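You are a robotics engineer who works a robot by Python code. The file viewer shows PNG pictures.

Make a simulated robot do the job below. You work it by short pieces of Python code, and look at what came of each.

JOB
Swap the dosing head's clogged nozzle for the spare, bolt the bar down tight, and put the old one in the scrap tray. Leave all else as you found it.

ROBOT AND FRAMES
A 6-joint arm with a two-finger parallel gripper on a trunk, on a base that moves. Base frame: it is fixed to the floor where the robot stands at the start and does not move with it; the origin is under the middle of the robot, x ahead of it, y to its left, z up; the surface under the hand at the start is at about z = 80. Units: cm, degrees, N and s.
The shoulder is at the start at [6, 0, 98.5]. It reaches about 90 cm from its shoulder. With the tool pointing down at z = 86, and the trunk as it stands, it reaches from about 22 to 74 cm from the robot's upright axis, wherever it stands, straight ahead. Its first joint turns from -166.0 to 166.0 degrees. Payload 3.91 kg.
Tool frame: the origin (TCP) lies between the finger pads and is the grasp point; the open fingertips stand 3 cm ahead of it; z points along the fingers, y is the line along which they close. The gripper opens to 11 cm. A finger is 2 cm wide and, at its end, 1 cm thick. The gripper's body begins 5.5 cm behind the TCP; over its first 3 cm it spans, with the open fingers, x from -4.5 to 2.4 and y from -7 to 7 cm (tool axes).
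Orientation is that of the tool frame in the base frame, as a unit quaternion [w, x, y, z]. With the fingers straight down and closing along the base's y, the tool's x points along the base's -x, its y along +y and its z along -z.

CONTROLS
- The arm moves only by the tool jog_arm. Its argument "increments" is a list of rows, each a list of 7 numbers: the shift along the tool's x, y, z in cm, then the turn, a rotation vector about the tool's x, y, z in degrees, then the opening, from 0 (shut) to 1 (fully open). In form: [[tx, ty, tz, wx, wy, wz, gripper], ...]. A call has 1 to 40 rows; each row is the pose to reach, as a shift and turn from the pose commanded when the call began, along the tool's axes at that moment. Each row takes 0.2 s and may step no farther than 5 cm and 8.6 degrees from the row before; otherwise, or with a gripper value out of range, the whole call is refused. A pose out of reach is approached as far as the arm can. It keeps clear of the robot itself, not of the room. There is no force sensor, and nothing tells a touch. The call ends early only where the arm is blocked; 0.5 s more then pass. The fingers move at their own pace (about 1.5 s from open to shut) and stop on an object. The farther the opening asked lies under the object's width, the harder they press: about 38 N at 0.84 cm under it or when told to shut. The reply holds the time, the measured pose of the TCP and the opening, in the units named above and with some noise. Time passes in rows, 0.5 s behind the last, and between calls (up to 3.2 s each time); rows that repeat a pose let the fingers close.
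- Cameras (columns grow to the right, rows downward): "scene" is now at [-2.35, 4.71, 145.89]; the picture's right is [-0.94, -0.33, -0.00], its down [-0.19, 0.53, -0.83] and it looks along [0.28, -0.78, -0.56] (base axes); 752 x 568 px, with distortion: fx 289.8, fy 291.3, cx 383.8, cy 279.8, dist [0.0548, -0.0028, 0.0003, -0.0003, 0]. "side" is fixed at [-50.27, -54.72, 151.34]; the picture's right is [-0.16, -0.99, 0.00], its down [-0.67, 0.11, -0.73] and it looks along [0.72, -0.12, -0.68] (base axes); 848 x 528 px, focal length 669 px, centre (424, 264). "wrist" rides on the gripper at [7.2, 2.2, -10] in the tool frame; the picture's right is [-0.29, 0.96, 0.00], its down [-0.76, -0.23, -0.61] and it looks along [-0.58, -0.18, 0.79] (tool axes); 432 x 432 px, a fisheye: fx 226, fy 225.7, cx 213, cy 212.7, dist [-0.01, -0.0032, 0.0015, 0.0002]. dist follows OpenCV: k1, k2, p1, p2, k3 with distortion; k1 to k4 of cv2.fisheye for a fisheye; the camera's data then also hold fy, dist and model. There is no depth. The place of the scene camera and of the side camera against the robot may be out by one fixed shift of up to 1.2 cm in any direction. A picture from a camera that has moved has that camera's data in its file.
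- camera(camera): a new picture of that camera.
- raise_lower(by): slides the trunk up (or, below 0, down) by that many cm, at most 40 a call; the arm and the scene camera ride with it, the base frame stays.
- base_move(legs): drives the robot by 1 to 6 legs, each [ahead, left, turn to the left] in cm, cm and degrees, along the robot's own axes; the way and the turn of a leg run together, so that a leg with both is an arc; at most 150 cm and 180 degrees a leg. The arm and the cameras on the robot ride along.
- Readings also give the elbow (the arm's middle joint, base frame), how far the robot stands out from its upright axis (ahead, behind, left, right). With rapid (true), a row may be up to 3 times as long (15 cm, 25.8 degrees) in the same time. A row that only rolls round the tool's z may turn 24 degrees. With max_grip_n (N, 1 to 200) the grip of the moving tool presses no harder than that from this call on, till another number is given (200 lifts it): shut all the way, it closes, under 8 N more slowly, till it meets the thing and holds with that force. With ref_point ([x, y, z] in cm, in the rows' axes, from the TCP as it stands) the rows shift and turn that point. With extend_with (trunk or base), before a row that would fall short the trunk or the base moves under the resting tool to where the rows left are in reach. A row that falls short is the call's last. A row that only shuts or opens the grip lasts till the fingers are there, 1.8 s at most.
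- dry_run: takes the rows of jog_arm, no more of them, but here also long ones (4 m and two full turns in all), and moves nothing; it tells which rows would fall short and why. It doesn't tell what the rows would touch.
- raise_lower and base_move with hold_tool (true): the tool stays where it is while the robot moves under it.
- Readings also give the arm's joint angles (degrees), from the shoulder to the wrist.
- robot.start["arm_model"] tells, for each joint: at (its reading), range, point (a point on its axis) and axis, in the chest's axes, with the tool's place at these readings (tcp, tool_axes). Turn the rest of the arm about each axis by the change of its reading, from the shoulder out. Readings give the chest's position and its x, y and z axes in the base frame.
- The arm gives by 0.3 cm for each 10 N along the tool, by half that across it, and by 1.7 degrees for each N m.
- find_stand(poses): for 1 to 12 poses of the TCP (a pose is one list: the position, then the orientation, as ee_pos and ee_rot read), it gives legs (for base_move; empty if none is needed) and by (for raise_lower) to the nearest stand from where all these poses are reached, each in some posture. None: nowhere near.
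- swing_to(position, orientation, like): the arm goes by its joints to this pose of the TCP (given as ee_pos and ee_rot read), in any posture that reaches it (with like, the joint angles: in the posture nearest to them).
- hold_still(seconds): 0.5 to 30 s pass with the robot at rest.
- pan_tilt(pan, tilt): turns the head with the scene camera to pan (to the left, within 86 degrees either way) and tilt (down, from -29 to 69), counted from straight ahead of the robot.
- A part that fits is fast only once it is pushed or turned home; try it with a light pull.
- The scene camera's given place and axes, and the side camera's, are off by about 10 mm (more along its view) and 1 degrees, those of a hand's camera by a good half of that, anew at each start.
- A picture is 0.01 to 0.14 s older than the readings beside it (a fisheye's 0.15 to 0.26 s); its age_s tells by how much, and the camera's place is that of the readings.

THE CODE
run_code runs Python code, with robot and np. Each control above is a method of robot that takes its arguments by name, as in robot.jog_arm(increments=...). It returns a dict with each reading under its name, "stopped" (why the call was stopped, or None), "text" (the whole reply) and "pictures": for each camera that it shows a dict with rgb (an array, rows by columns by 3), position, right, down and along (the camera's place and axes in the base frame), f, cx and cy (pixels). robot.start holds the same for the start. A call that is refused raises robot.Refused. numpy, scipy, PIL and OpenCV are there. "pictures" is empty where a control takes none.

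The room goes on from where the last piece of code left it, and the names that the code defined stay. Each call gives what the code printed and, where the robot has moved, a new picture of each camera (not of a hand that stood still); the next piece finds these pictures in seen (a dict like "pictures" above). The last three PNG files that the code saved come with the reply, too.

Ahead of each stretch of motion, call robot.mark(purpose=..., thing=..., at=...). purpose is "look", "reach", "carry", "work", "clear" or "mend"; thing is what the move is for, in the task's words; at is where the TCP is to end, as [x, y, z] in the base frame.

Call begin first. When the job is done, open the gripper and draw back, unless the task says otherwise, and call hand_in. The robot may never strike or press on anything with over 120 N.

Request:
begin()

```text
The code runs in /workdir/runs/start0.
clock: 0.0
ee_pos: [8.03, -53.7, 97.14]
ee_rot: [0.0, 0.0, 1.0, 0.0]
grip_width: 10.99
joint angles: [87.8, 40.8, 0.0, 61.8, 0.0, 77.4, -87.8]
elbow: [6.75, -21.7, 127.8]
trunk travel left (down, up): [-42.5, 16.5]
robot x, y, heading: [0.12, -0.13, -0.1]
stands out: [29.6, 29.6, 29.6, 60.7]
chest position: [0.06, -0.14, 98.45]
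chest axes: [[1.0, 0.0, 0.0002], [0.0, 1.0, 0.0008], [-0.0002, -0.0008, 1.0]]
head pan, tilt: [-70.6, 34.3]
at 0 s; pictures: scene, wrist, side
```

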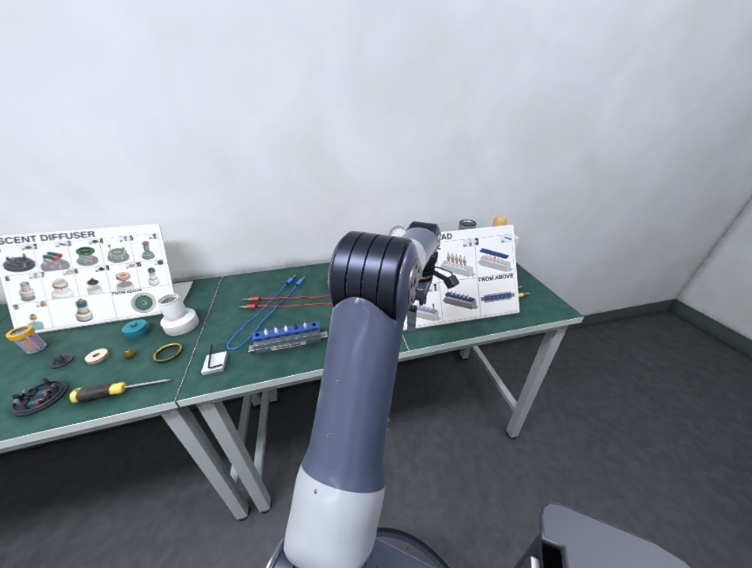

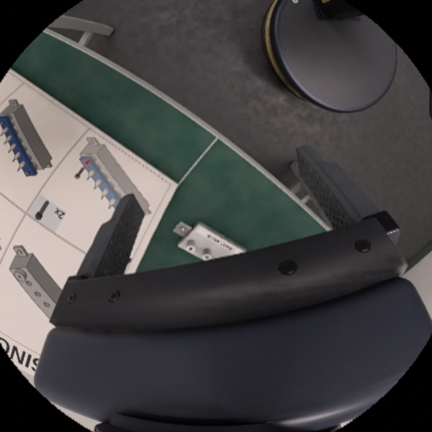

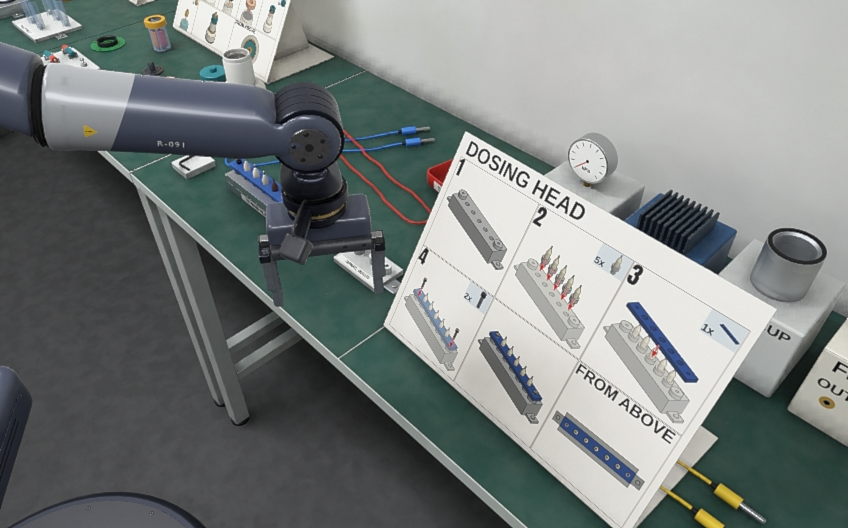

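```python
import cv2, json
from PIL import Image
print(robot.start.keys())
print(robot.start['arm_model'])
for k,v in robot.start['pictures'].items():
    print(k,{a:(b if a!='rgb' else b.shape) for a,b in v.items()})
def crop(p,box,s,name):
    im=Image.fromarray(p['rgb'] if isinstance(p,dict) else p).crop(box)
    im=im.resize((int(im.width*s),int(im.height*s)),Image.LANCZOS); im.save(name)
P0=robot.start['pictures']
crop(P0['scene'],(180,250,380,400),6,'a.png')
crop(P0['side'],(380,120,790,528),3,'b.png')
crop(P0['side'],(150,100,480,330),4,'c.png')
```

```text
dict_keys(['stopped', 'text', 'clock', 'ee_pos', 'ee_rot', 'grip_width', 'joint angles', 'elbow', 'trunk travel left (down, up)', 'robot x, y, heading', 'stands out', 'chest position', 'chest axes', 'head pan, tilt', 'pictures', 'arm_model'])
{'at': [87.81, 40.85, 0.0, 61.78, 0.0, 77.37, -87.8], 'range': [[-164.0, 164.0], [-84.0, 118.0], [0.0, 0.0], [2.0, 152.0], [-164.0, 164.0], [-115.0, 115.0], [-172.0, 172.0]], 'point': [[6.02, 0.07, -16.55], [6.02, 0.08, 0.01], [6.3, -7.05, 8.28], [6.86, -21.41, 29.53], [7.23, -31.25, 24.26], [8.08, -53.53, 19.29], [8.08, -53.54, 12.29]], 'axis': [[-0.0002, -0.0008, -1.0], [0.9993, 0.0383, -0.0003], [0.0, 0.0, 0.0], [0.9993, 0.0383, -0.0003], [0.0373, -0.9753, -0.2177], [0.9993, 0.0383, -0.0003], [-0.0003, -0.001, -1.0]], 'slides': [False, False, False, False, False, False, False], 'tcp': [8.08, -53.55, -1.21], 'tool_axes': [[-1.0, 0.0, 0.0003], [0.0, 1.0, -0.001], [-0.0003, -0.001, -1.0]]}
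scene {'position': array([ -2.35,   4.71, 145.89]), 'right': array([-9.430e-01, -3.327e-01, -5.000e-04]), 'down': array([-0.1874,  0.5324, -0.8255]), 'along': array([ 0.275 , -0.7784, -0.5644]), 'f': 289.8, 'cx': 383.8, 'cy': 279.8, 'fy': 291.3, 'dist': array([ 0.0548, -0.0028,  0.0003, -0.0003,  0.    ]), 'model': 'radial', 'age_s': 0.035, 'rgb': (568, 752, 3)}
wrist {'position': array([  0.92, -51.6 , 107.15]), 'right': array([0.2899, 0.9571, 0.    ]), 'down': array([ 0.7592, -0.2301,  0.6088]), 'along': array([ 0.5827, -0.1764, -0.7933]), 'f': 226.0, 'cx': 213.0, 'cy': 212.7, 'fy': 225.7, 'dist': array([-0.01  , -0.0032,  0.0015,  0.0002]), 'model': 'fisheye', 'age_s': 0.229, 'rgb': (432, 432, 3)}
side {'position': array([-50.27, -54.72, 151.34]), 'right': array([-0.1633, -0.9866,  0.    ]), 'down': array([-0.671 ,  0.1111, -0.7331]), 'along': array([ 0.7232, -0.1197, -0.6801]), 'f': 668.8, 'cx': 424.0, 'cy': 264.0, 'age_s': 0.05, 'rgb': (528, 848, 3)}
at 0 s; pictures: a.png, b.png, c.png
```

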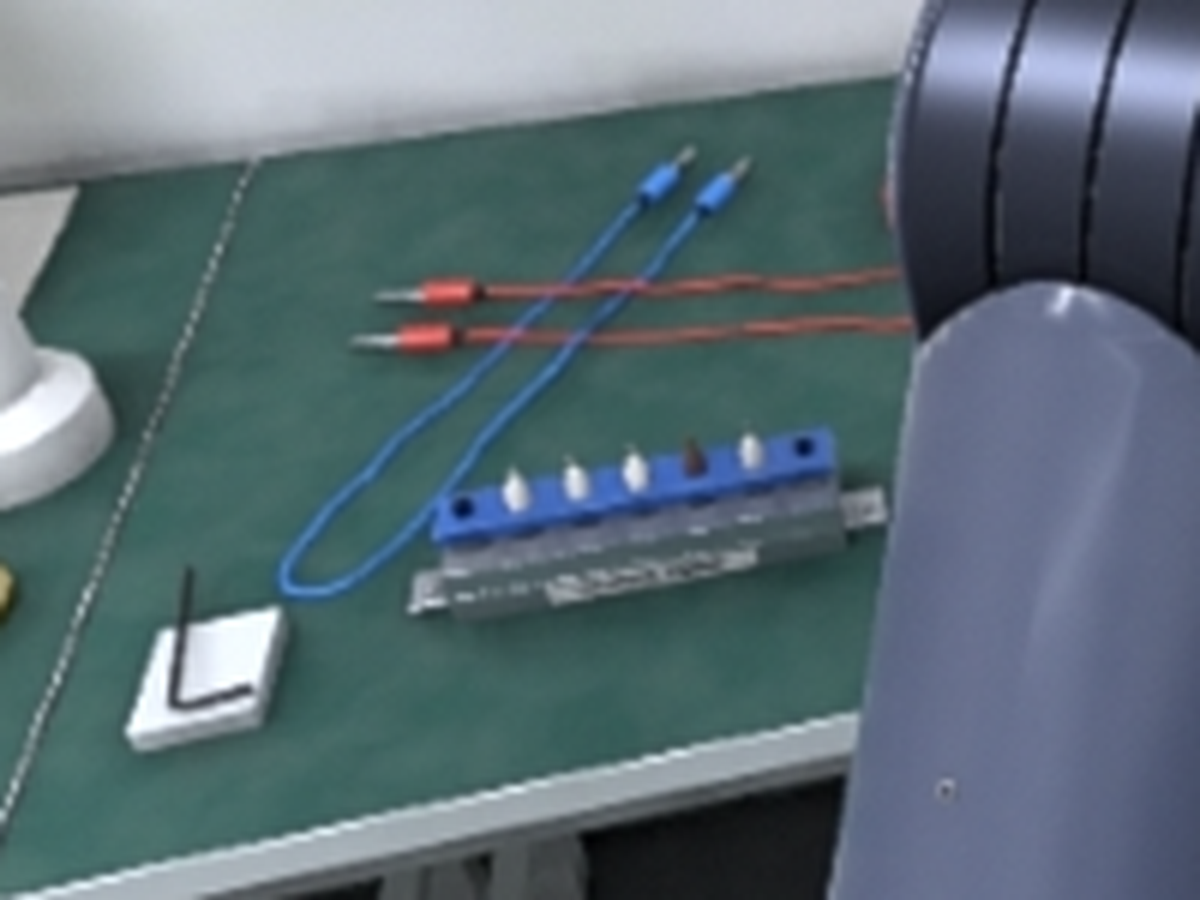

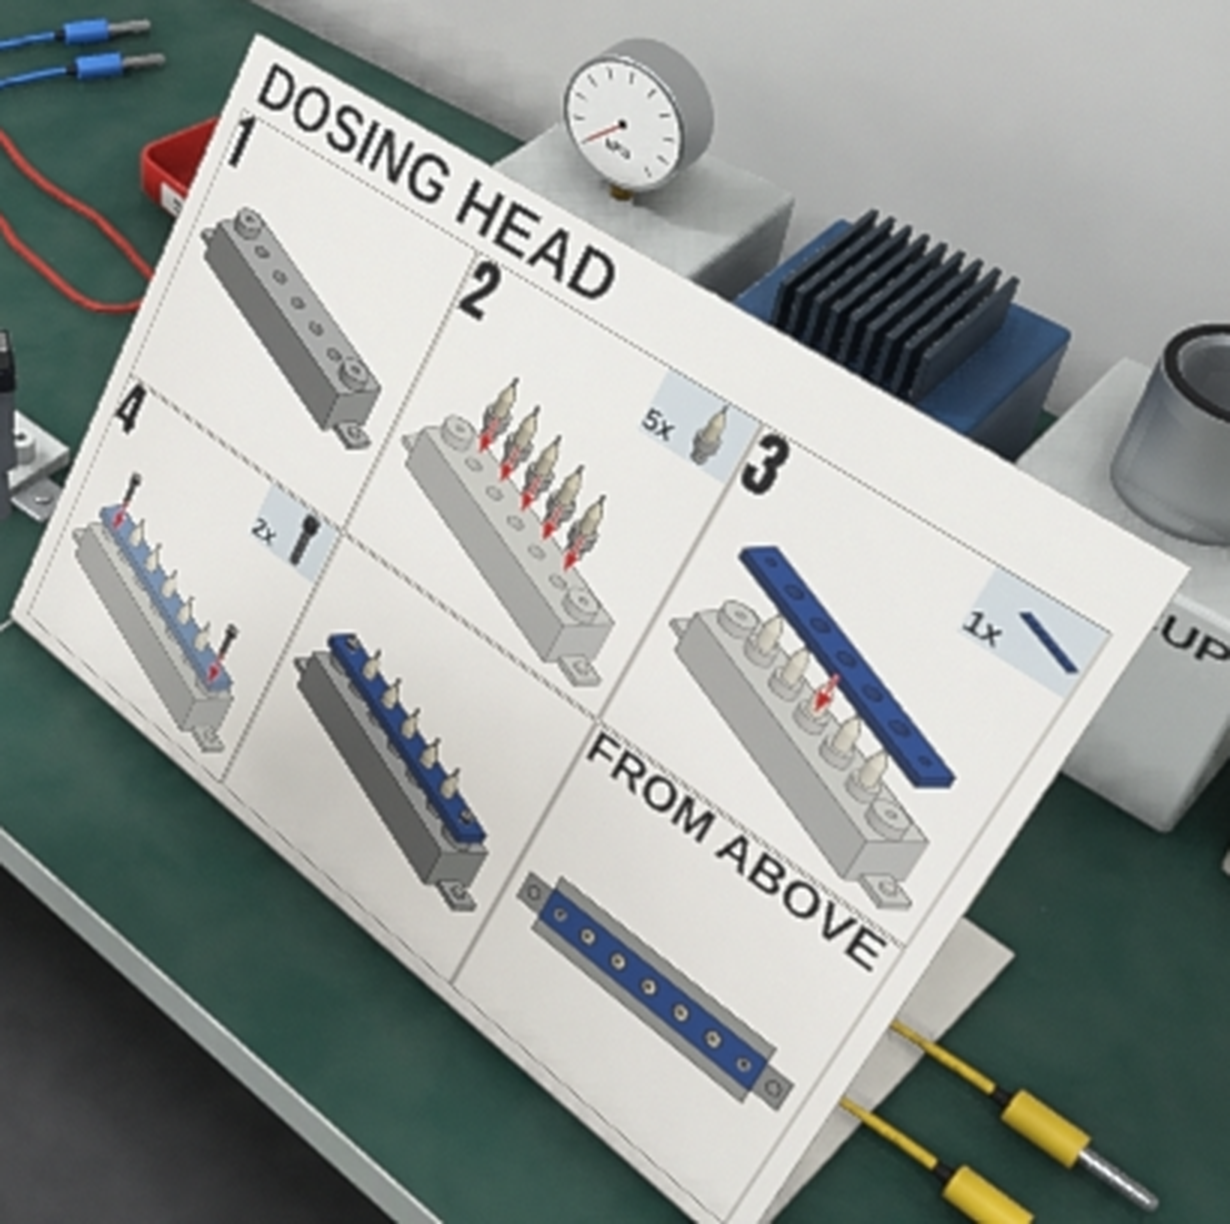

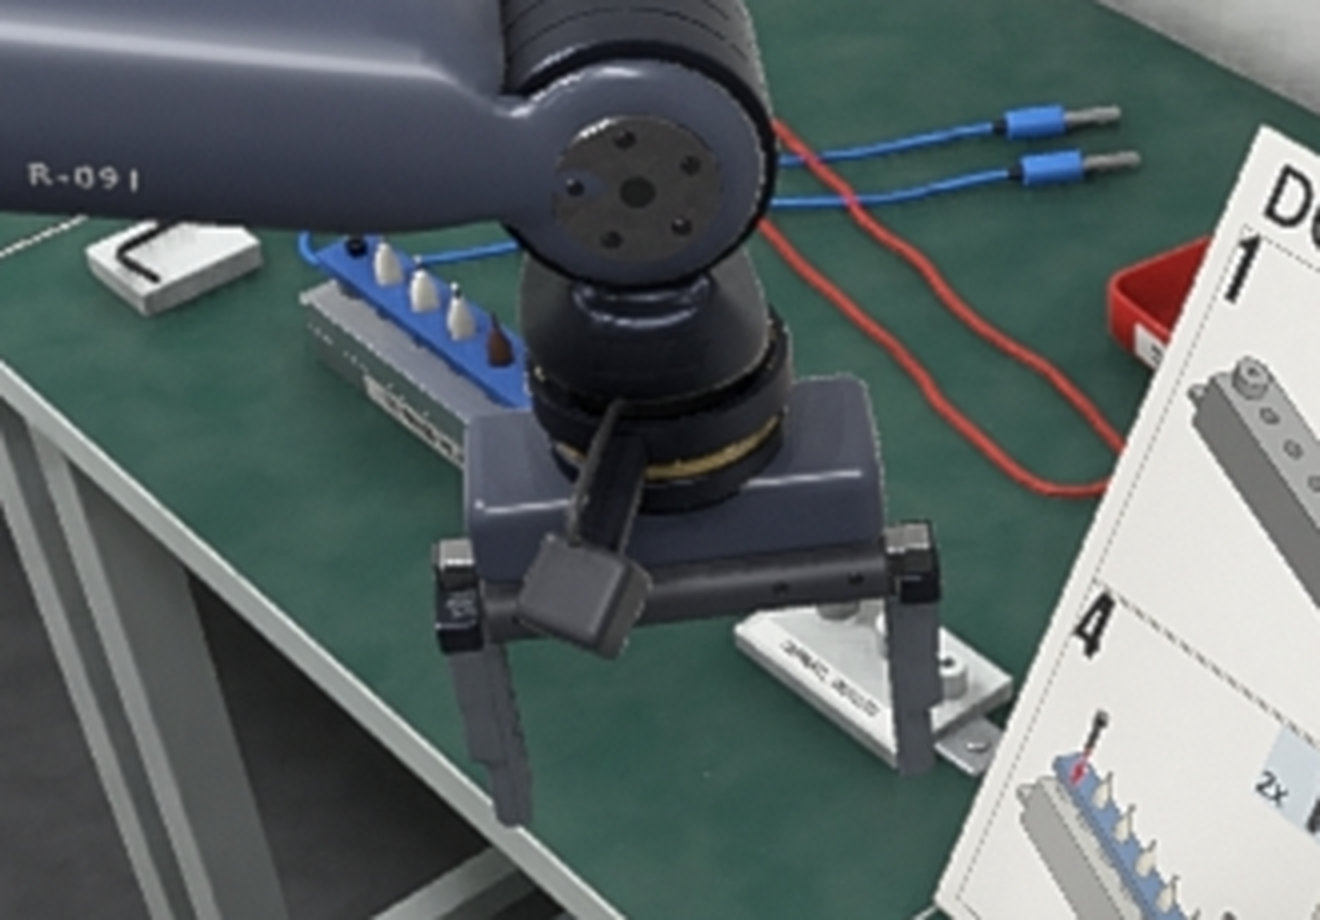

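```python
from scipy.spatial.transform import Rotation as Rot
from scipy.optimize import least_squares
np.set_printoptions(precision=3,suppress=True,linewidth=160)
def Kof(p): return np.array([[p['f'],0,p['cx']],[0,p.get('fy',p['f']),p['cy']],[0,0,1.]])
def Rof(p):
    M=np.array([p['right'],p['down'],p['along']],float).T
    u,s,vt=np.linalg.svd(M); return u@vt
def ray_c(p,uv):
    uv=np.array(uv,float).reshape(-1,1,2)
    if p.get('model')=='fisheye': n=cv2.fisheye.undistortPoints(uv,Kof(p),np.array(p['dist'],float))
    elif 'dist' in p: n=cv2.undistortPoints(uv,Kof(p),np.array(p['dist'],float))
    else: n=cv2.undistortPoints(uv,Kof(p),None)
    n=n.reshape(-1,2); d=np.c_[n,np.ones(len(n))]; return d/np.linalg.norm(d,axis=1,keepdims=True)
def ray(p,uv): return ray_c(p,uv)@Rof(p).T
def onz(p,uv,z):
    d=ray(p,uv); t=(z-p['position'][2])/d[:,2]; return np.squeeze(p['position']+d*t[:,None])
def proj(p,X):
    X=np.array(X,float).reshape(-1,3); c=(X-p['position'])@Rof(p)
    K=Kof(p)
    if p.get('model')=='fisheye':
        r=np.hypot(c[:,0],c[:,1]); th=np.arctan2(r,c[:,2]); k=p['dist']
        td=th*(1+k[0]*th**2+k[1]*th**4+k[2]*th**6+k[3]*th**8); s=td/np.maximum(r,1e-9)
        return np.c_[K[0,0]*c[:,0]*s+K[0,2],K[1,1]*c[:,1]*s+K[1,2]]
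    return cv2.projectPoints(c,np.zeros(3),np.zeros(3),K,np.array(p['dist'],float) if 'dist' in p else None)[0].reshape(-1,2)
def tri(obs):
    A=np.zeros((3,3));b=np.zeros(3)
    for p,uv in obs:
        d=ray(p,uv)[0];M=np.eye(3)-np.outer(d,d);A+=M;b+=M@p['position']
    X=np.linalg.solve(A,b)
    return X,[np.round(proj(p,X)[0]-uv,1) for p,uv in obs]
S=P0['scene'];D=P0['side'];W=P0['wrist']
sc=lambda x,y:(180+x/6-.5,250+y/6-.5)
sd=lambda x,y:(150+x/4-.5,100+y/4-.5)
for n,a,b in [('boltA',(462,505),(355,243)),('n1',(515,490),(387,265)),('n2',(575,483),(423,292)),('n3',(636,472),(460,320)),('n4',(695,461),(498,347)),('key corner',(175,705),(122,252)),('key short end',(250,690),(157,280)),('blue1',(660,183),(1033,122)),('blue2',(718,192),(1052,168))]:
    print(n,tri([(S,sc(*a)),(D,sd(*b))]))
for n,a in [('boltB',(804,446)),('keylong',(189,568))]:
    print(n,onz(S,sc(*a),82),onz(S,sc(*a),85))
print(onz(D,sd(830,630),82),onz(D,sd(950,660),82),onz(D,sd(1130,300),82))
print('board',onz(D,(385,325),80),onz(D,(620,528),80))
crop(W,(130,170,290,300),7,'a.png')
crop(W,(0,0,432,432),2.5,'b.png')
```

```text
boltA (array([ 50.68 , -39.168,  86.599]), [array([1. , 2.3]), array([ 0.9, -4. ])])
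n1 (array([ 48.817, -40.612,  86.68 ]), [array([1.1, 2.6]), array([ 1.1, -4.6])])
n2 (array([ 46.707, -42.118,  86.491]), [array([1. , 2.3]), array([ 1. , -4.2])])
n3 (array([ 44.434, -43.679,  86.481]), [array([1. , 2.3]), array([ 1.1, -4.3])])
n4 (array([ 42.217, -45.239,  86.494]), [array([1. , 2.3]), array([ 1.1, -4.2])])
key corner (array([ 57.248, -27.967,  83.061]), [array([1.2, 2.8]), array([ 1.1, -4.2])])
key short end (array([ 54.979, -29.677,  82.903]), [array([1.2, 2.8]), array([ 1.1, -4.3])])
blue1 (array([ 62.382, -70.26 ,  82.191]), [array([0.5, 1.2]), array([ 0.5, -2.6])])
blue2 (array([ 58.315, -70.59 ,  82.153]), [array([0.6, 1.4]), array([ 0.6, -2.9])])
boltB [ 41.679 -52.636  82.   ] [ 39.611 -49.944  85.   ]
keylong [ 65.179 -35.642  82.   ] [ 62.008 -33.747  85.   ]
[ 26.718 -56.992  82.   ] [ 24.275 -61.346  82.   ] [ 46.359 -72.158  82.   ]
board [ 13.867 -59.691  80.   ] [-20.063 -81.577  80.   ]
at 0 s; pictures: a.png, b.png
```

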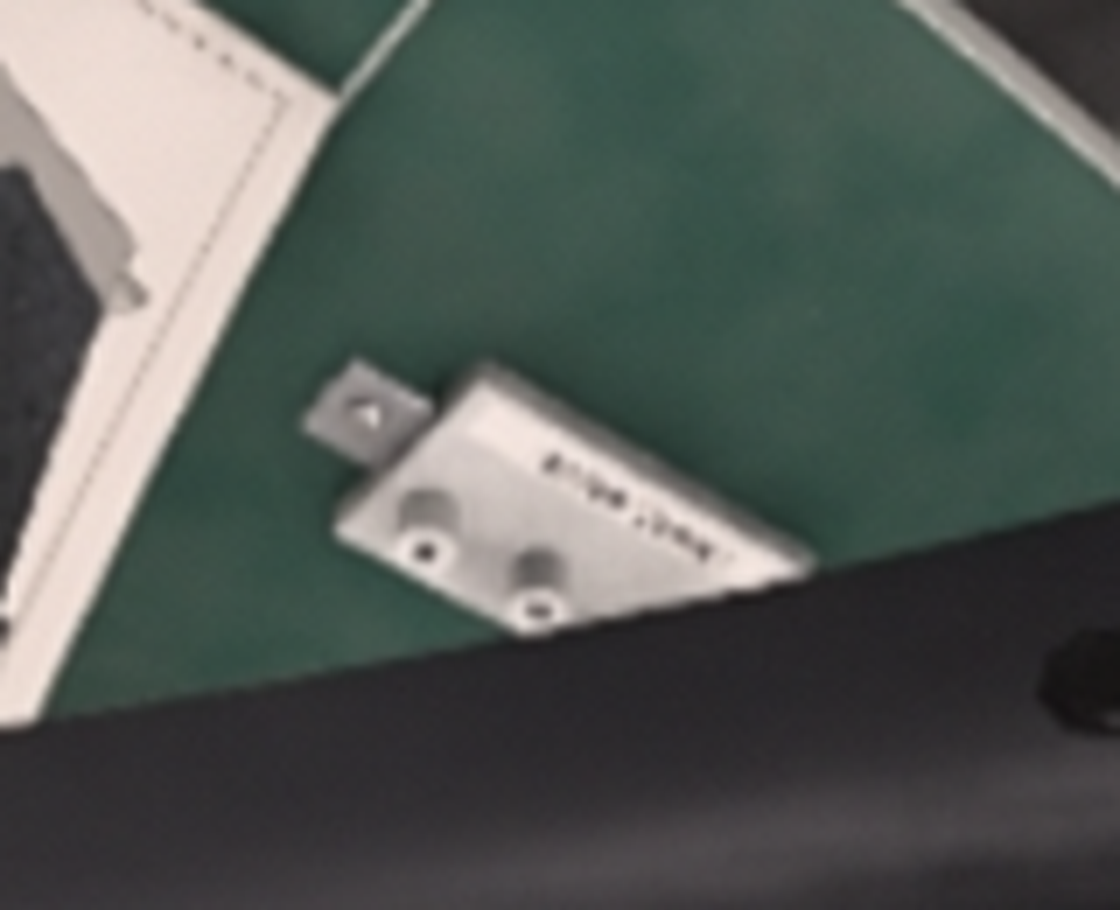

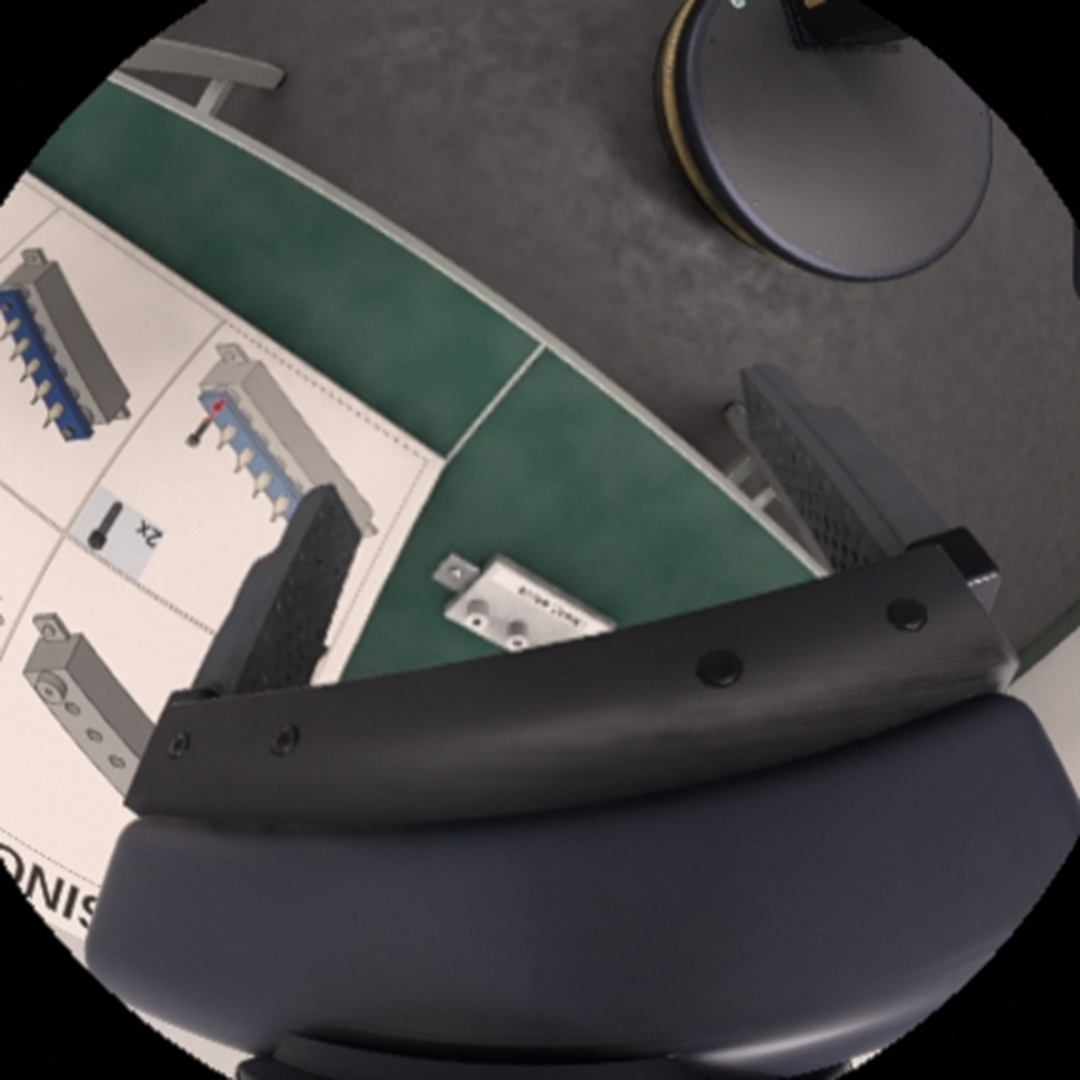

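```python
rs=[robot.camera(camera='wrist') for i in range(6)]
print(rs[0].keys()); print(rs[0]['text'])
for r in rs: print(r.get('ee_pos'),r.get('ee_rot'),r.get('joint angles'),r['pictures']['wrist']['position'],r['pictures']['wrist']['along'])
a=np.array([r['pictures']['wrist']['rgb'] for r in rs],float); print(a.std(0).mean())
# bench edge
print(onz(D,[(133,172),(338,357),(527,525)],80)); print(onz(S,[(177,403),(583,317),(222,276)],80))
print(onz(W,[(217,138),(178,183),(300,200),(60,38)],80))
print('board top left',tri([(D,(465,131)),(S,(410,233))]))
print('board top right',tri([(D,(776,310)),(S,(513,225))]))
```

```text
dict_keys(['stopped', 'text', 'taken', 'pictures'])
taken
None None None [  0.92 -51.6  107.15] [ 0.583 -0.176 -0.793]
None None None [  0.92 -51.6  107.15] [ 0.583 -0.176 -0.793]
None None None [  0.92 -51.6  107.15] [ 0.583 -0.176 -0.793]
None None None [  0.92 -51.6  107.15] [ 0.583 -0.176 -0.793]
None None None [  0.92 -51.6  107.15] [ 0.583 -0.176 -0.793]
None None None [  0.92 -51.6  107.15] [ 0.583 -0.176 -0.793]
2.256063848015718
[[ 58.917 -18.479  80.   ]
 [  9.108 -52.658  80.   ]
 [-18.061 -71.576  80.   ]]
[[ 59.686 -19.52   80.   ]
 [-39.973 -87.618  80.   ]
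 [ 92.322 -67.025  80.   ]]
[[  9.768 -53.757  80.   ]
 [ 14.448 -60.792  80.   ]
 [ 22.373 -44.199  80.   ]
 [-11.477 -68.084  80.   ]]
board top left (array([ 16.163, -70.598, 109.453]), [array([ 0.1, -0.3]), array([0. , 0.1])])
board top right (array([-12.837, -94.606, 105.654]), [array([ 1.3, -4.1]), array([0.5, 1.1])])
at 0 s; pictures: none, as the robot has not moved
```

```python
from scipy.spatial.transform import Slerp
ang=np.radians(34.5)
U=np.array([np.cos(ang),np.sin(ang),0]);V=np.array([np.sin(ang),-np.cos(ang),0]);Z=np.array([0,0,1.])
def B(u,v,z): return u*U+v*V+z*Z
def toB(X): X=np.array(X,float); return np.stack([X@U,X@V,X@Z],-1)
def q2R(q): return Rot.from_quat([q[1],q[2],q[3],q[0]]).as_matrix()
def R2q(R): x,y,z,w=Rot.from_matrix(R).as_quat(); return [w,x,y,z]
def rv(axis,deg): axis=np.array(axis,float); return Rot.from_rotvec(axis/np.linalg.norm(axis)*np.radians(deg)).as_matrix()
def Rd(psi):
    x=np.array([np.cos(np.radians(psi)),np.sin(np.radians(psi)),0]);z=-Z
    return np.c_[x,np.cross(z,x),z]
class St: pass
C=St(); C.p=np.array(robot.start['ee_pos'],float); C.R=q2R(robot.start['ee_rot']); C.g=1.0; C.last=robot.start
def rows_of(poses):
    out=[]
    for p,R,g in poses:
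        out.append([*(C.R.T@(p-C.p)),*np.degrees(Rot.from_matrix(C.R.T@R).as_rotvec()),float(np.clip(g,0,1))])
    return [[float(x) for x in r] for r in out]
def path(wps,vmax=3.5,wmax=7.0,blend=0.3,start=None,nmin=2):
    """wps: (p,R,g[,vmax]); corners blended, ease in and out"""
    pts=[start or (C.p,C.R,C.g)]+[(np.array(w[0],float),w[1],w[2]) for w in wps]
    vs=[w[3] if len(w)>3 else vmax for w in wps]
    T=[0]
    for a,b,v in zip(pts[:-1],pts[1:],vs):
        da=np.degrees(Rot.from_matrix(a[1].T@b[1]).magnitude())
        T.append(T[-1]+max(np.linalg.norm(b[0]-a[0])/v,da/wmax,abs(b[2]-a[2])/0.14,0.3))
    T=np.array(T); sl=Slerp(T,Rot.from_matrix([p[1] for p in pts]))
    PP=np.array([p[0] for p in pts]);GG=np.array([p[2] for p in pts])
    n=max(nmin,int(np.ceil(T[-1]+1.0)))
    w=np.ones(n); 
    if n>2: w[0]=w[-1]=0.5
    s=np.cumsum(w)/w.sum()*T[-1]
    out=[]
    for t in s:
        t=min(t,T[-1]); h=min(blend*2,t,T[-1]-t)
        tt=np.linspace(t-h,t+h,9)
        p=np.array([np.interp(tt,T,PP[:,i]).mean() for i in range(3)])
        out.append((p,sl(t).as_matrix(),np.interp(t,T,GG)))
    return out
LOG=[]
def status(r):
    C.last=r; C.mp=np.array(r['ee_pos'],float); C.mR=q2R(r['ee_rot'])
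    e=np.degrees(Rot.from_matrix(C.mR@C.R.T).as_rotvec())
    print('t',r['clock'],'stop',r['stopped'],'| uvz',toB(C.mp),'err',toB(C.mp-C.p),'rot err',toB(e).round(2),'grip',r['grip_width'],'q',r['joint angles'])
def run(poses,**kw):
    r=None
    for i in range(0,len(poses),40):
        ch=poses[i:i+40]
        r=robot.jog_arm(increments=rows_of(ch),**kw)
        C.p,C.R,C.g=np.array(ch[-1][0],float),ch[-1][1],ch[-1][2]
        status(r); LOG.append(r)
        if r['stopped']: print(r['text']); break
    return r
def dry(poses):
    k=max(1,int(np.ceil(len(poses)/40))); ps=poses[::-1][::k][::-1]
    print(robot.dry_run(increments=rows_of(ps))['text'])
SH={}
def shot(name,n=6,cams=('wrist',)):
    for cam in cams:
        ps=[robot.camera(camera=cam)['pictures'][cam] for i in range(n)]
        p=dict(ps[-1]); p['f32']=np.mean([q['rgb'] for q in ps],0).astype(np.float32); p['rgb']=p['f32'].round().astype(np.uint8)
        p['ee']=C.mp.copy(); p['eR']=C.mR.copy(); p['cp']=C.p.copy(); p['cR']=C.R.copy(); p['q']=C.last['joint angles']; p['grip']=C.last['grip_width']
        SH[name if cam=='wrist' else name+'_'+cam]=p
    return SH[name if cams[0]=='wrist' else name+'_'+cams[0]]
C.mp=C.p.copy();C.mR=C.R.copy()
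shot('s0',8,('wrist','side','scene'))
tgt=B(-6,52,94)
robot.mark(purpose='reach',thing='hex key',at=list(B(31,60,88)))
r=run(path([(tgt,Rd(124.5),0.7)]))
print(r['text'])
p=shot('s1',8,('wrist','side','scene'))
crop(p,(0,0,432,432),2.5,'a.png')
```

```text
t 2.5 stop None | uvz [-5.942 52.06  94.05 ] err [0.058 0.06  0.05 ] rot err [-0.05  0.15 -0.19] grip 7.71 q [68.1, 36.9, 0.0, 74.2, 0.1, 68.9, -12.5]
clock: 2.5
ee_pos: [24.59, -46.27, 94.05]
ee_rot: [0.001, 0.467, 0.884, 0.001]
grip_width: 7.71
joint angles: [68.1, 36.9, 0.0, 74.2, 0.1, 68.9, -12.5]
elbow: [13.17, -17.98, 129.76]
joints allow a turn about the tool's z of: [180.0, -160.0]
trunk travel left (down, up): [-42.5, 16.5]
robot x, y, heading: [0.12, -0.13, -0.1]
stands out: [30.5, 29.6, 29.6, 51.4]
chest position: [0.09, -0.13, 98.45]
chest axes: [[1.0, 0.0, -0.0001], [0.0, 1.0, 0.0007], [0.0001, -0.0007, 1.0]]
head pan, tilt: [-70.6, 34.3]
at 2 s; pictures: scene, wrist, side, a.png
```

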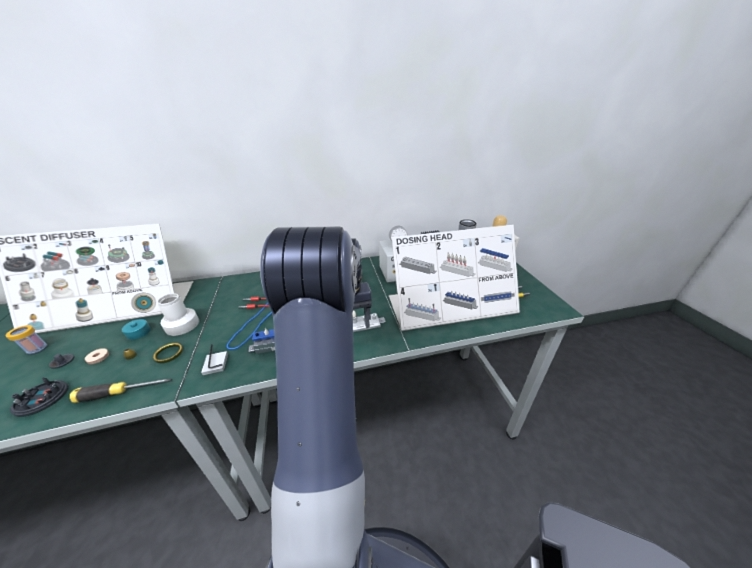

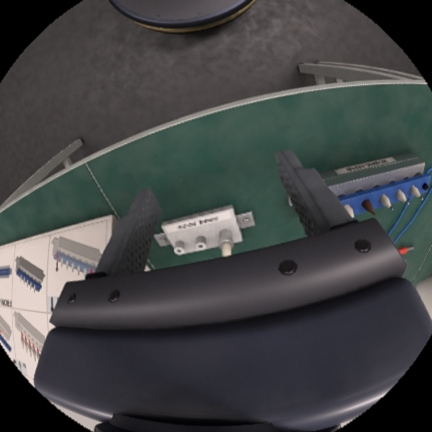

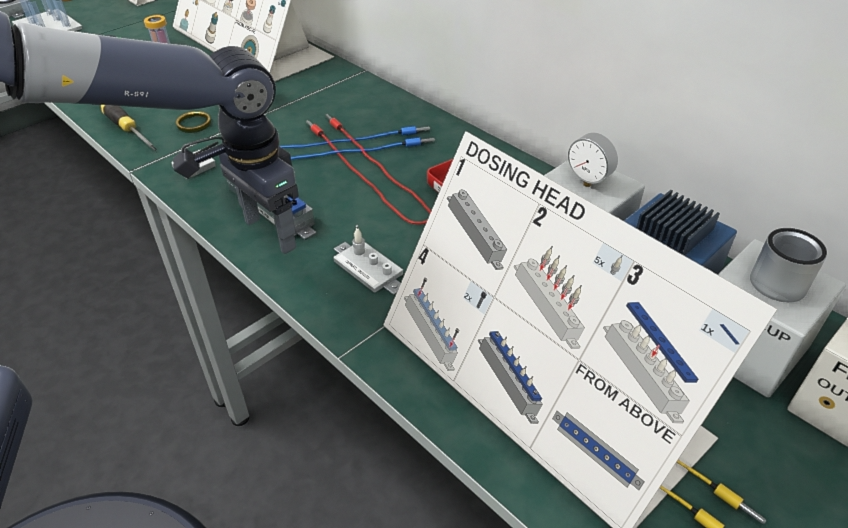

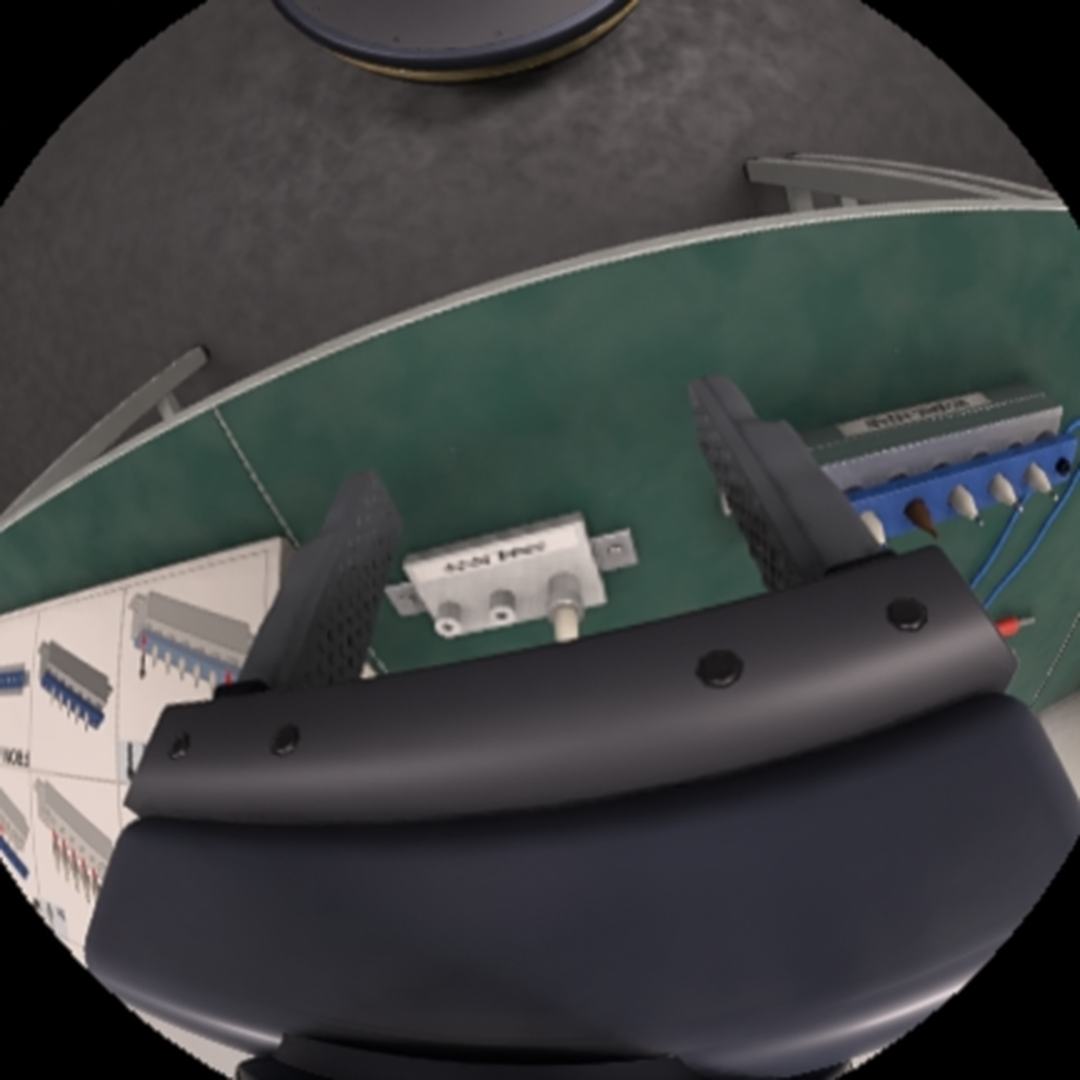

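```python
d=B(3,14,0)
robot.mark(purpose='reach',thing='hex key',at=list(C.p+d))
r=robot.base_move(legs=[[float(d[0]),float(d[1]),0]])
print(r['text'])
C.p=np.array(r['ee_pos'],float);C.R=q2R(r['ee_rot']); status(r)
p=shot('s2',8,('wrist','side','scene'))
crop(p,(0,0,432,300),3,'a.png')
```

```text
clock: 3.9
ee_pos: [34.79, -55.95, 94.07]
ee_rot: [0.001, 0.467, 0.884, 0.0]
grip_width: 7.71
joint angles: [68.2, 36.8, 0.0, 74.2, 0.1, 68.9, -12.5]
elbow: [23.72, -28.01, 129.7]
trunk travel left (down, up): [-42.5, 16.5]
robot x, y, heading: [10.1, -10.09, 0.3]
stands out: [30.5, 29.6, 29.6, 51.3]
chest position: [10.26, -9.96, 98.51]
chest axes: [[1.0, 0.0001, 0.0003], [-0.0001, 1.0, 0.0002], [-0.0003, -0.0002, 1.0]]
head pan, tilt: [-70.6, 34.3]
t 3.9 stop None | uvz [-3.019 65.815 94.07 ] err [0. 0. 0.] rot err [0. 0. 0.] grip 7.71 q [68.2, 36.8, 0.0, 74.2, 0.1, 68.9, -12.5]
at 4 s; pictures: scene, wrist, side, a.png
```

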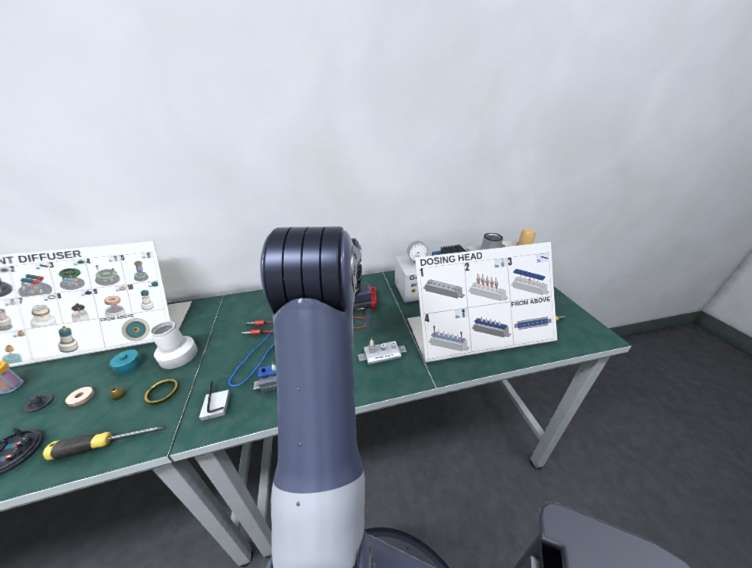

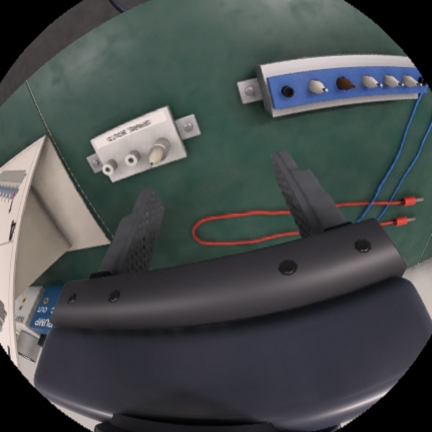

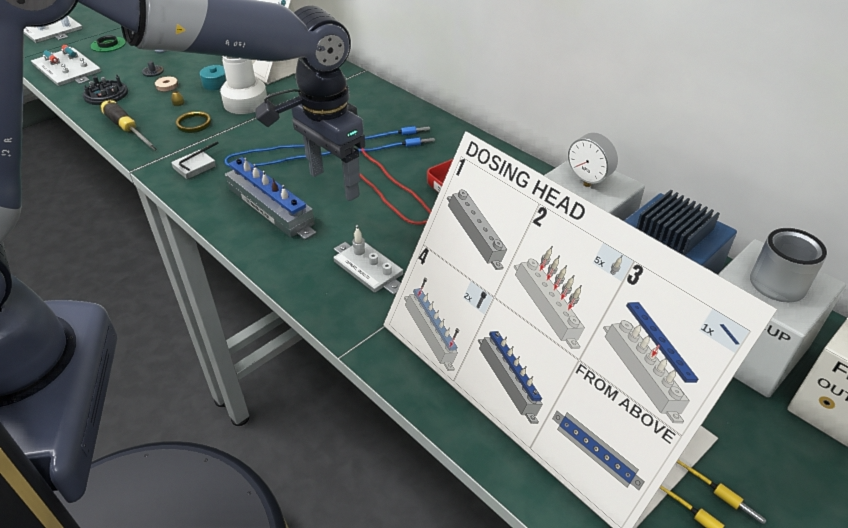

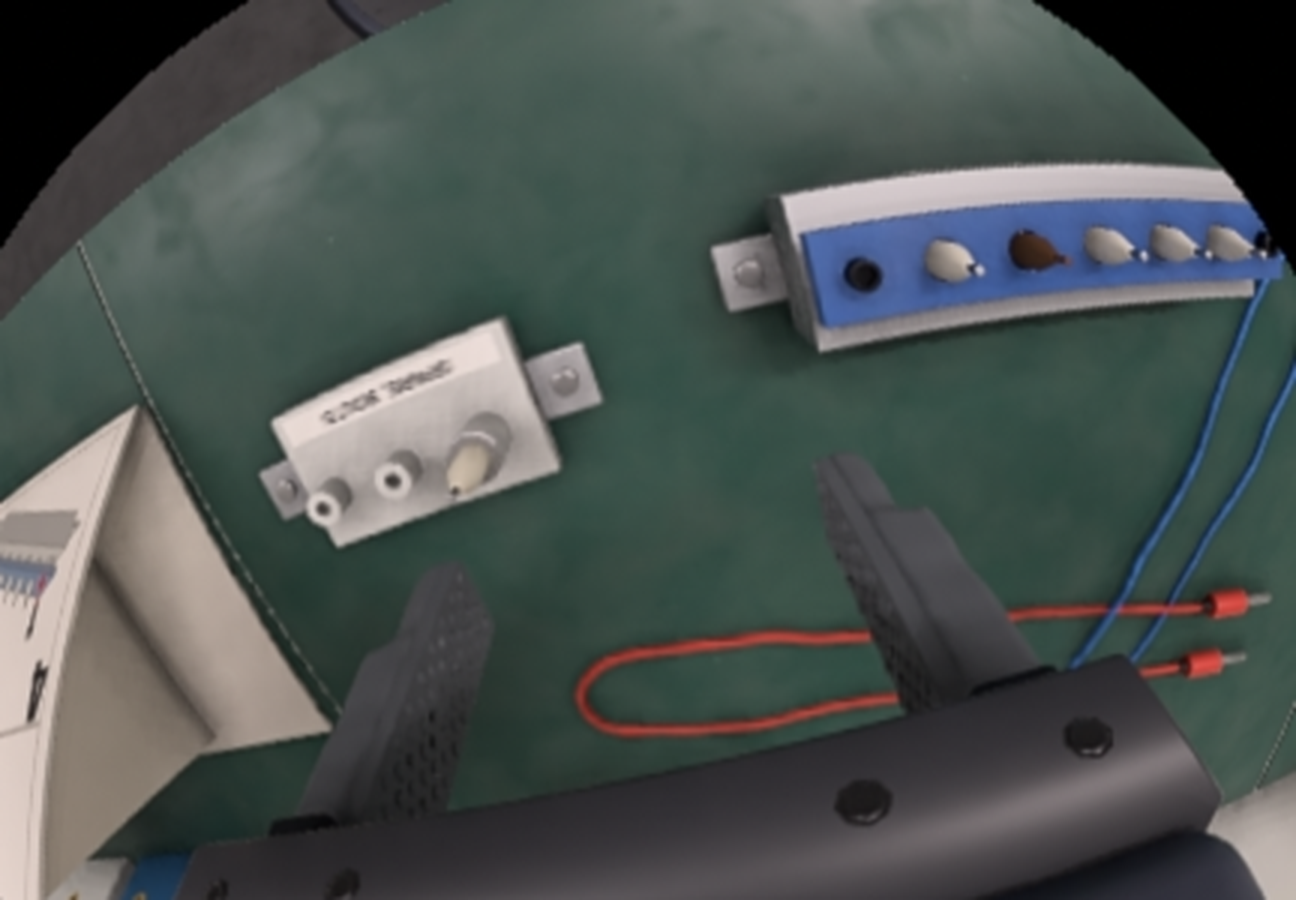

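```python
def cropg(p,box,s,name,gamma=1.0,gain=1.0,marks=None,grid=False):
    a=p['f32'] if 'f32' in p else p['rgb'].astype(np.float32)
    x0,y0,x1,y1=box
    M=np.array([[s,0,-x0*s+ (s-1)/2],[0,s,-y0*s+(s-1)/2]],float)
    b=cv2.warpAffine(a,M,(int((x1-x0)*s),int((y1-y0)*s)),flags=cv2.INTER_CUBIC)
    b=(np.clip(b*gain/255,0,1)**gamma*255).astype(np.uint8); b=np.ascontiguousarray(b)
    if marks is not None:
        for m in marks:
            q=np.array(m)[...,:2]
            if q.ndim==1:
                c=(M@[q[0],q[1],1]); cv2.drawMarker(b,(int(round(c[0])),int(round(c[1]))),(255,0,0),cv2.MARKER_CROSS,9,1)
            else:
                c=np.c_[q,np.ones(len(q))]@M.T; cv2.polylines(b,[np.round(c*16).astype(np.int32)],False,(255,255,0),1,cv2.LINE_AA,4)
    if name: Image.fromarray(b).save(name)
    return b
def unc(box,s,x,y): return (box[0]+(x-(s-1)/2)/s, box[1]+(y-(s-1)/2)/s)
cropg(SH['s2_side'],(160,130,330,250),8,'a.png',0.8)
cropg(SH['s2'],(270,70,340,110),18,'b.png',0.5)
cropg(SH['s2_side'],(320,215,410,300),12,'c.png')
```

```text
at 4 s; pictures: a.png, b.png, c.png
```

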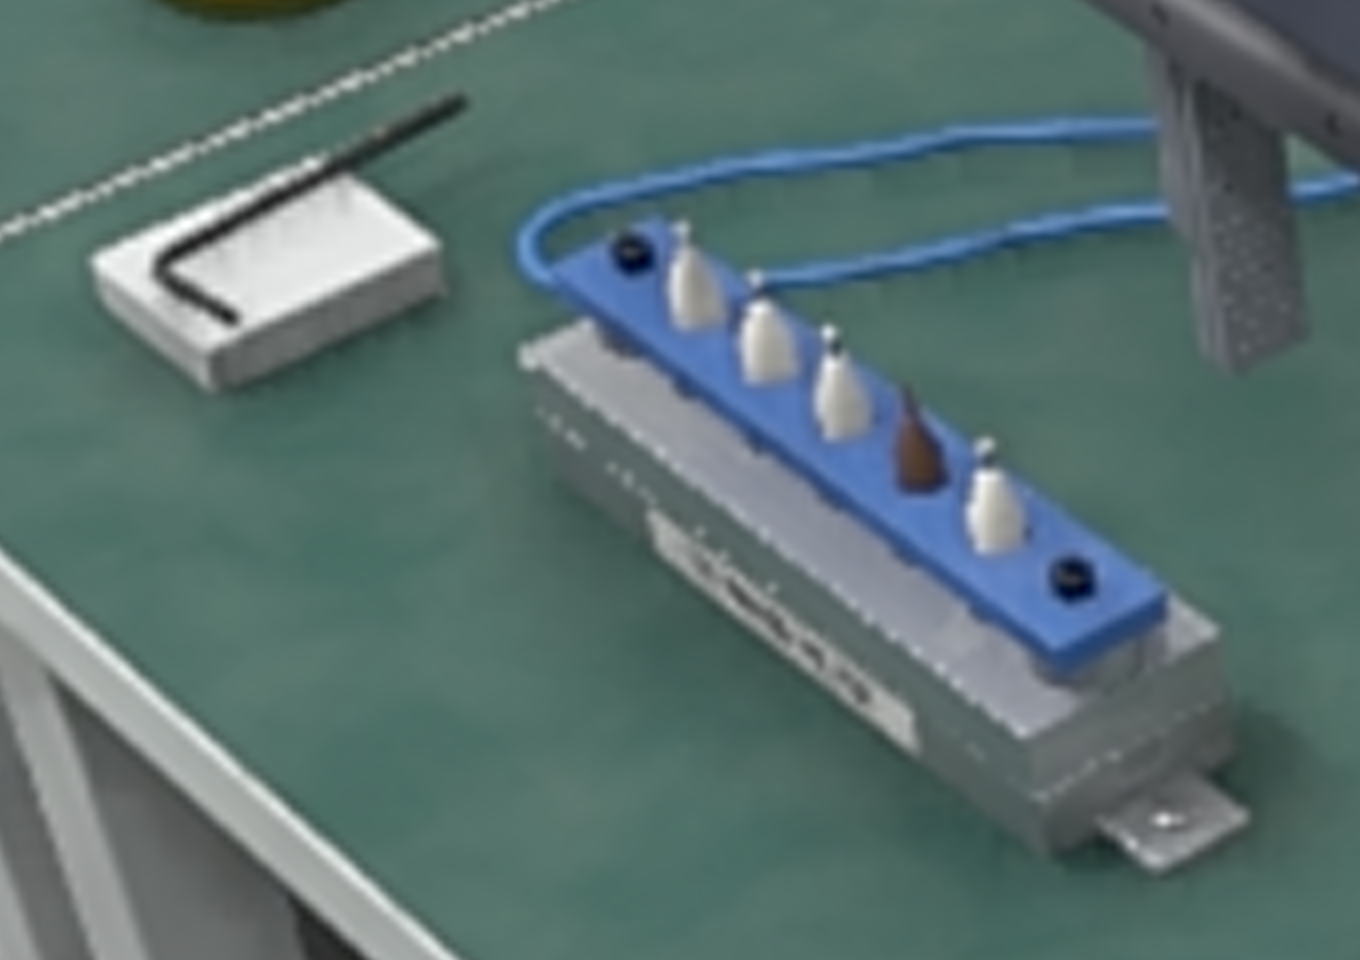

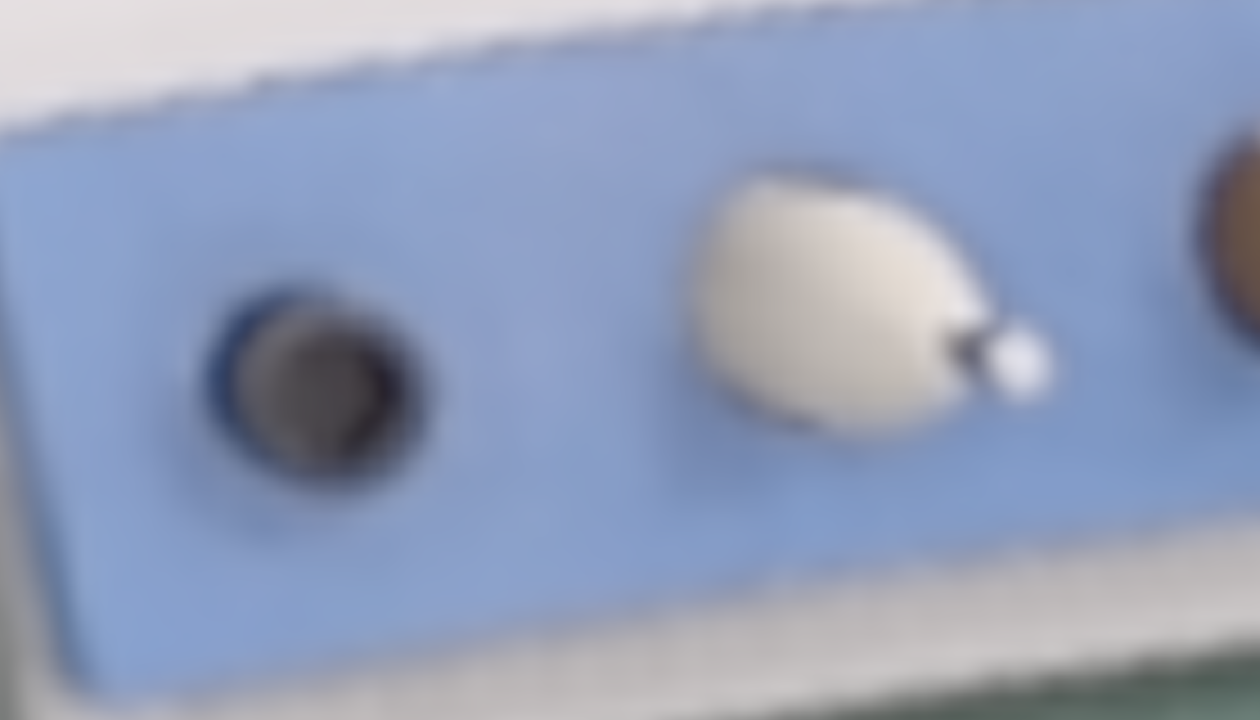

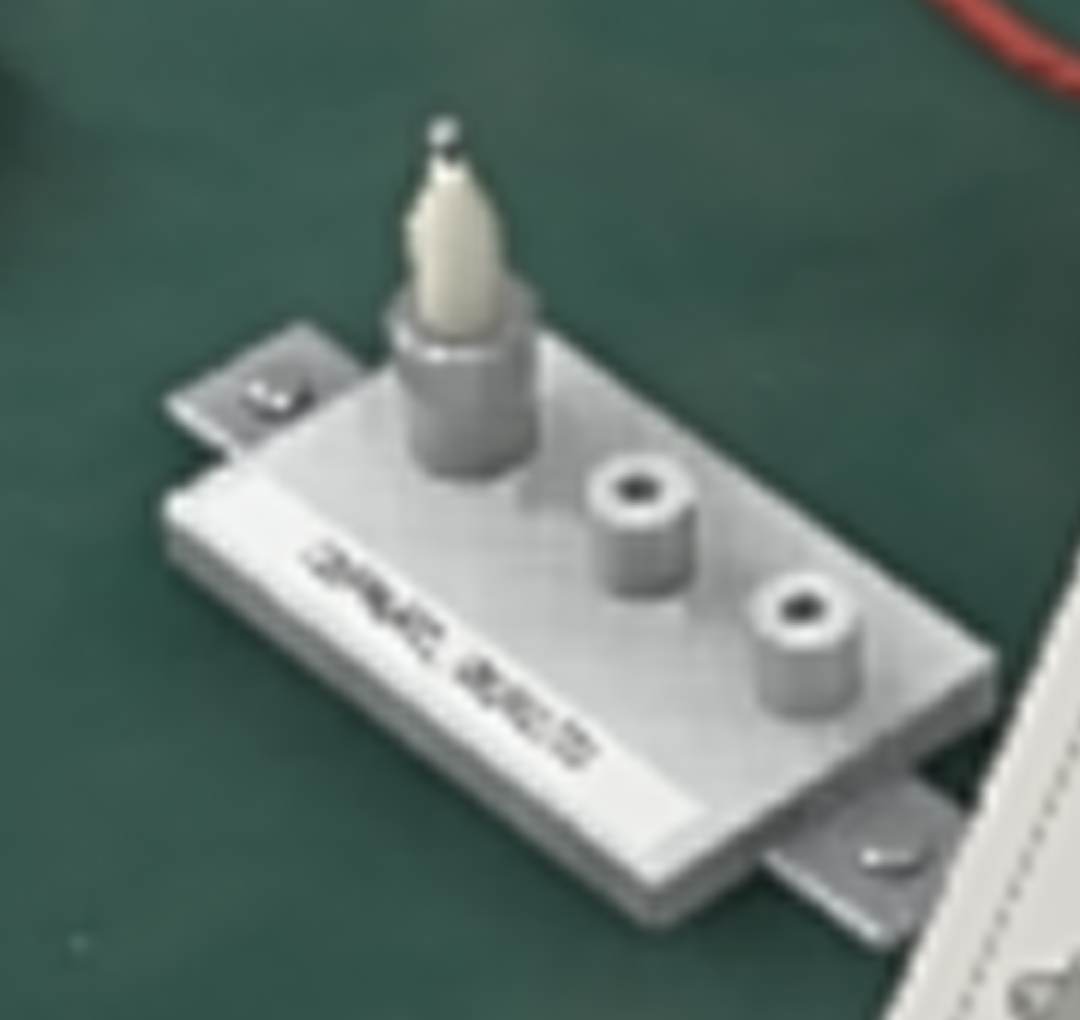

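```python
w1=lambda x,y:((x-.75)/2.5,(y-.75)/2.5)
w2=lambda x,y:((x-1)/3,(y-1)/3)
s1,s2=SH['s1'],SH['s2']
for n,a,b in [('post1',(447,627),(323,509)),('post2',(501,614),(393,481)),('screwR',(617,548),(566,380)),('n4tip',(934,535),(1066,261)),('n3tip',(981,523),(1141,255)),('n2tip',(1021,510),(1207,254)),('boltA',(1063,466),(1268,243)),('seam',(216,409),(79,244)),('boardcorner',(282,538),(139,405))]:
    X,e=tri([(s1,w1(*a)),(s2,w2(*b))]);print(n,toB(X),e)
print('boltB',toB(onz(s2,w2(864,275),85.3)))
sdd=SH['s2_side'];bx=(160,130,330,250)
for n,a in [('corner',(160,275)),('short',(238,320)),('long',(465,100))]: print(n,toB(onz(sdd,unc(bx,8,*a),81.6)))
cropg(SH['s2_scene'],(185,370,245,430),16,'a.png')
```

```text
post1 [-14.74   64.999  83.327] [array([-0.6,  0.5]), array([ 0.7, -0.6])]
post2 [-11.68   65.052  83.132] [array([-0.7,  0.6]), array([ 0.8, -0.7])]
screwR [-5.04  64.232 80.966] [array([-0.9,  0.5]), array([ 1.1, -0.7])]
n4tip [ 9.708 62.303 87.737] [array([ 0.4, -0. ]), array([-0.6,  0.1])]
n3tip [12.353 62.215 87.969] [array([-0.1, -0. ]), array([ 0.1, -0. ])]
n2tip [15.129 62.231 87.981] [array([0., 0.]), array([-0.1,  0. ])]
boltA [20.429 62.192 86.045] [array([0.4, 0.1]), array([-0.6, -0. ])]
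seam [-21.589  49.954  81.101] [array([-0.9,  0.8]), array([ 0.9, -0.8])]
boardcorner [-21.871  57.839  81.6  ] [array([-0.5,  0.5]), array([ 0.6, -0.5])]
boltB [ 4.557 62.421 85.3  ]
corner [32.104 55.196 81.6  ]
short [29.265 55.574 81.6  ]
long [33.691 64.099 81.6  ]
at 4 s; pictures: a.png
```

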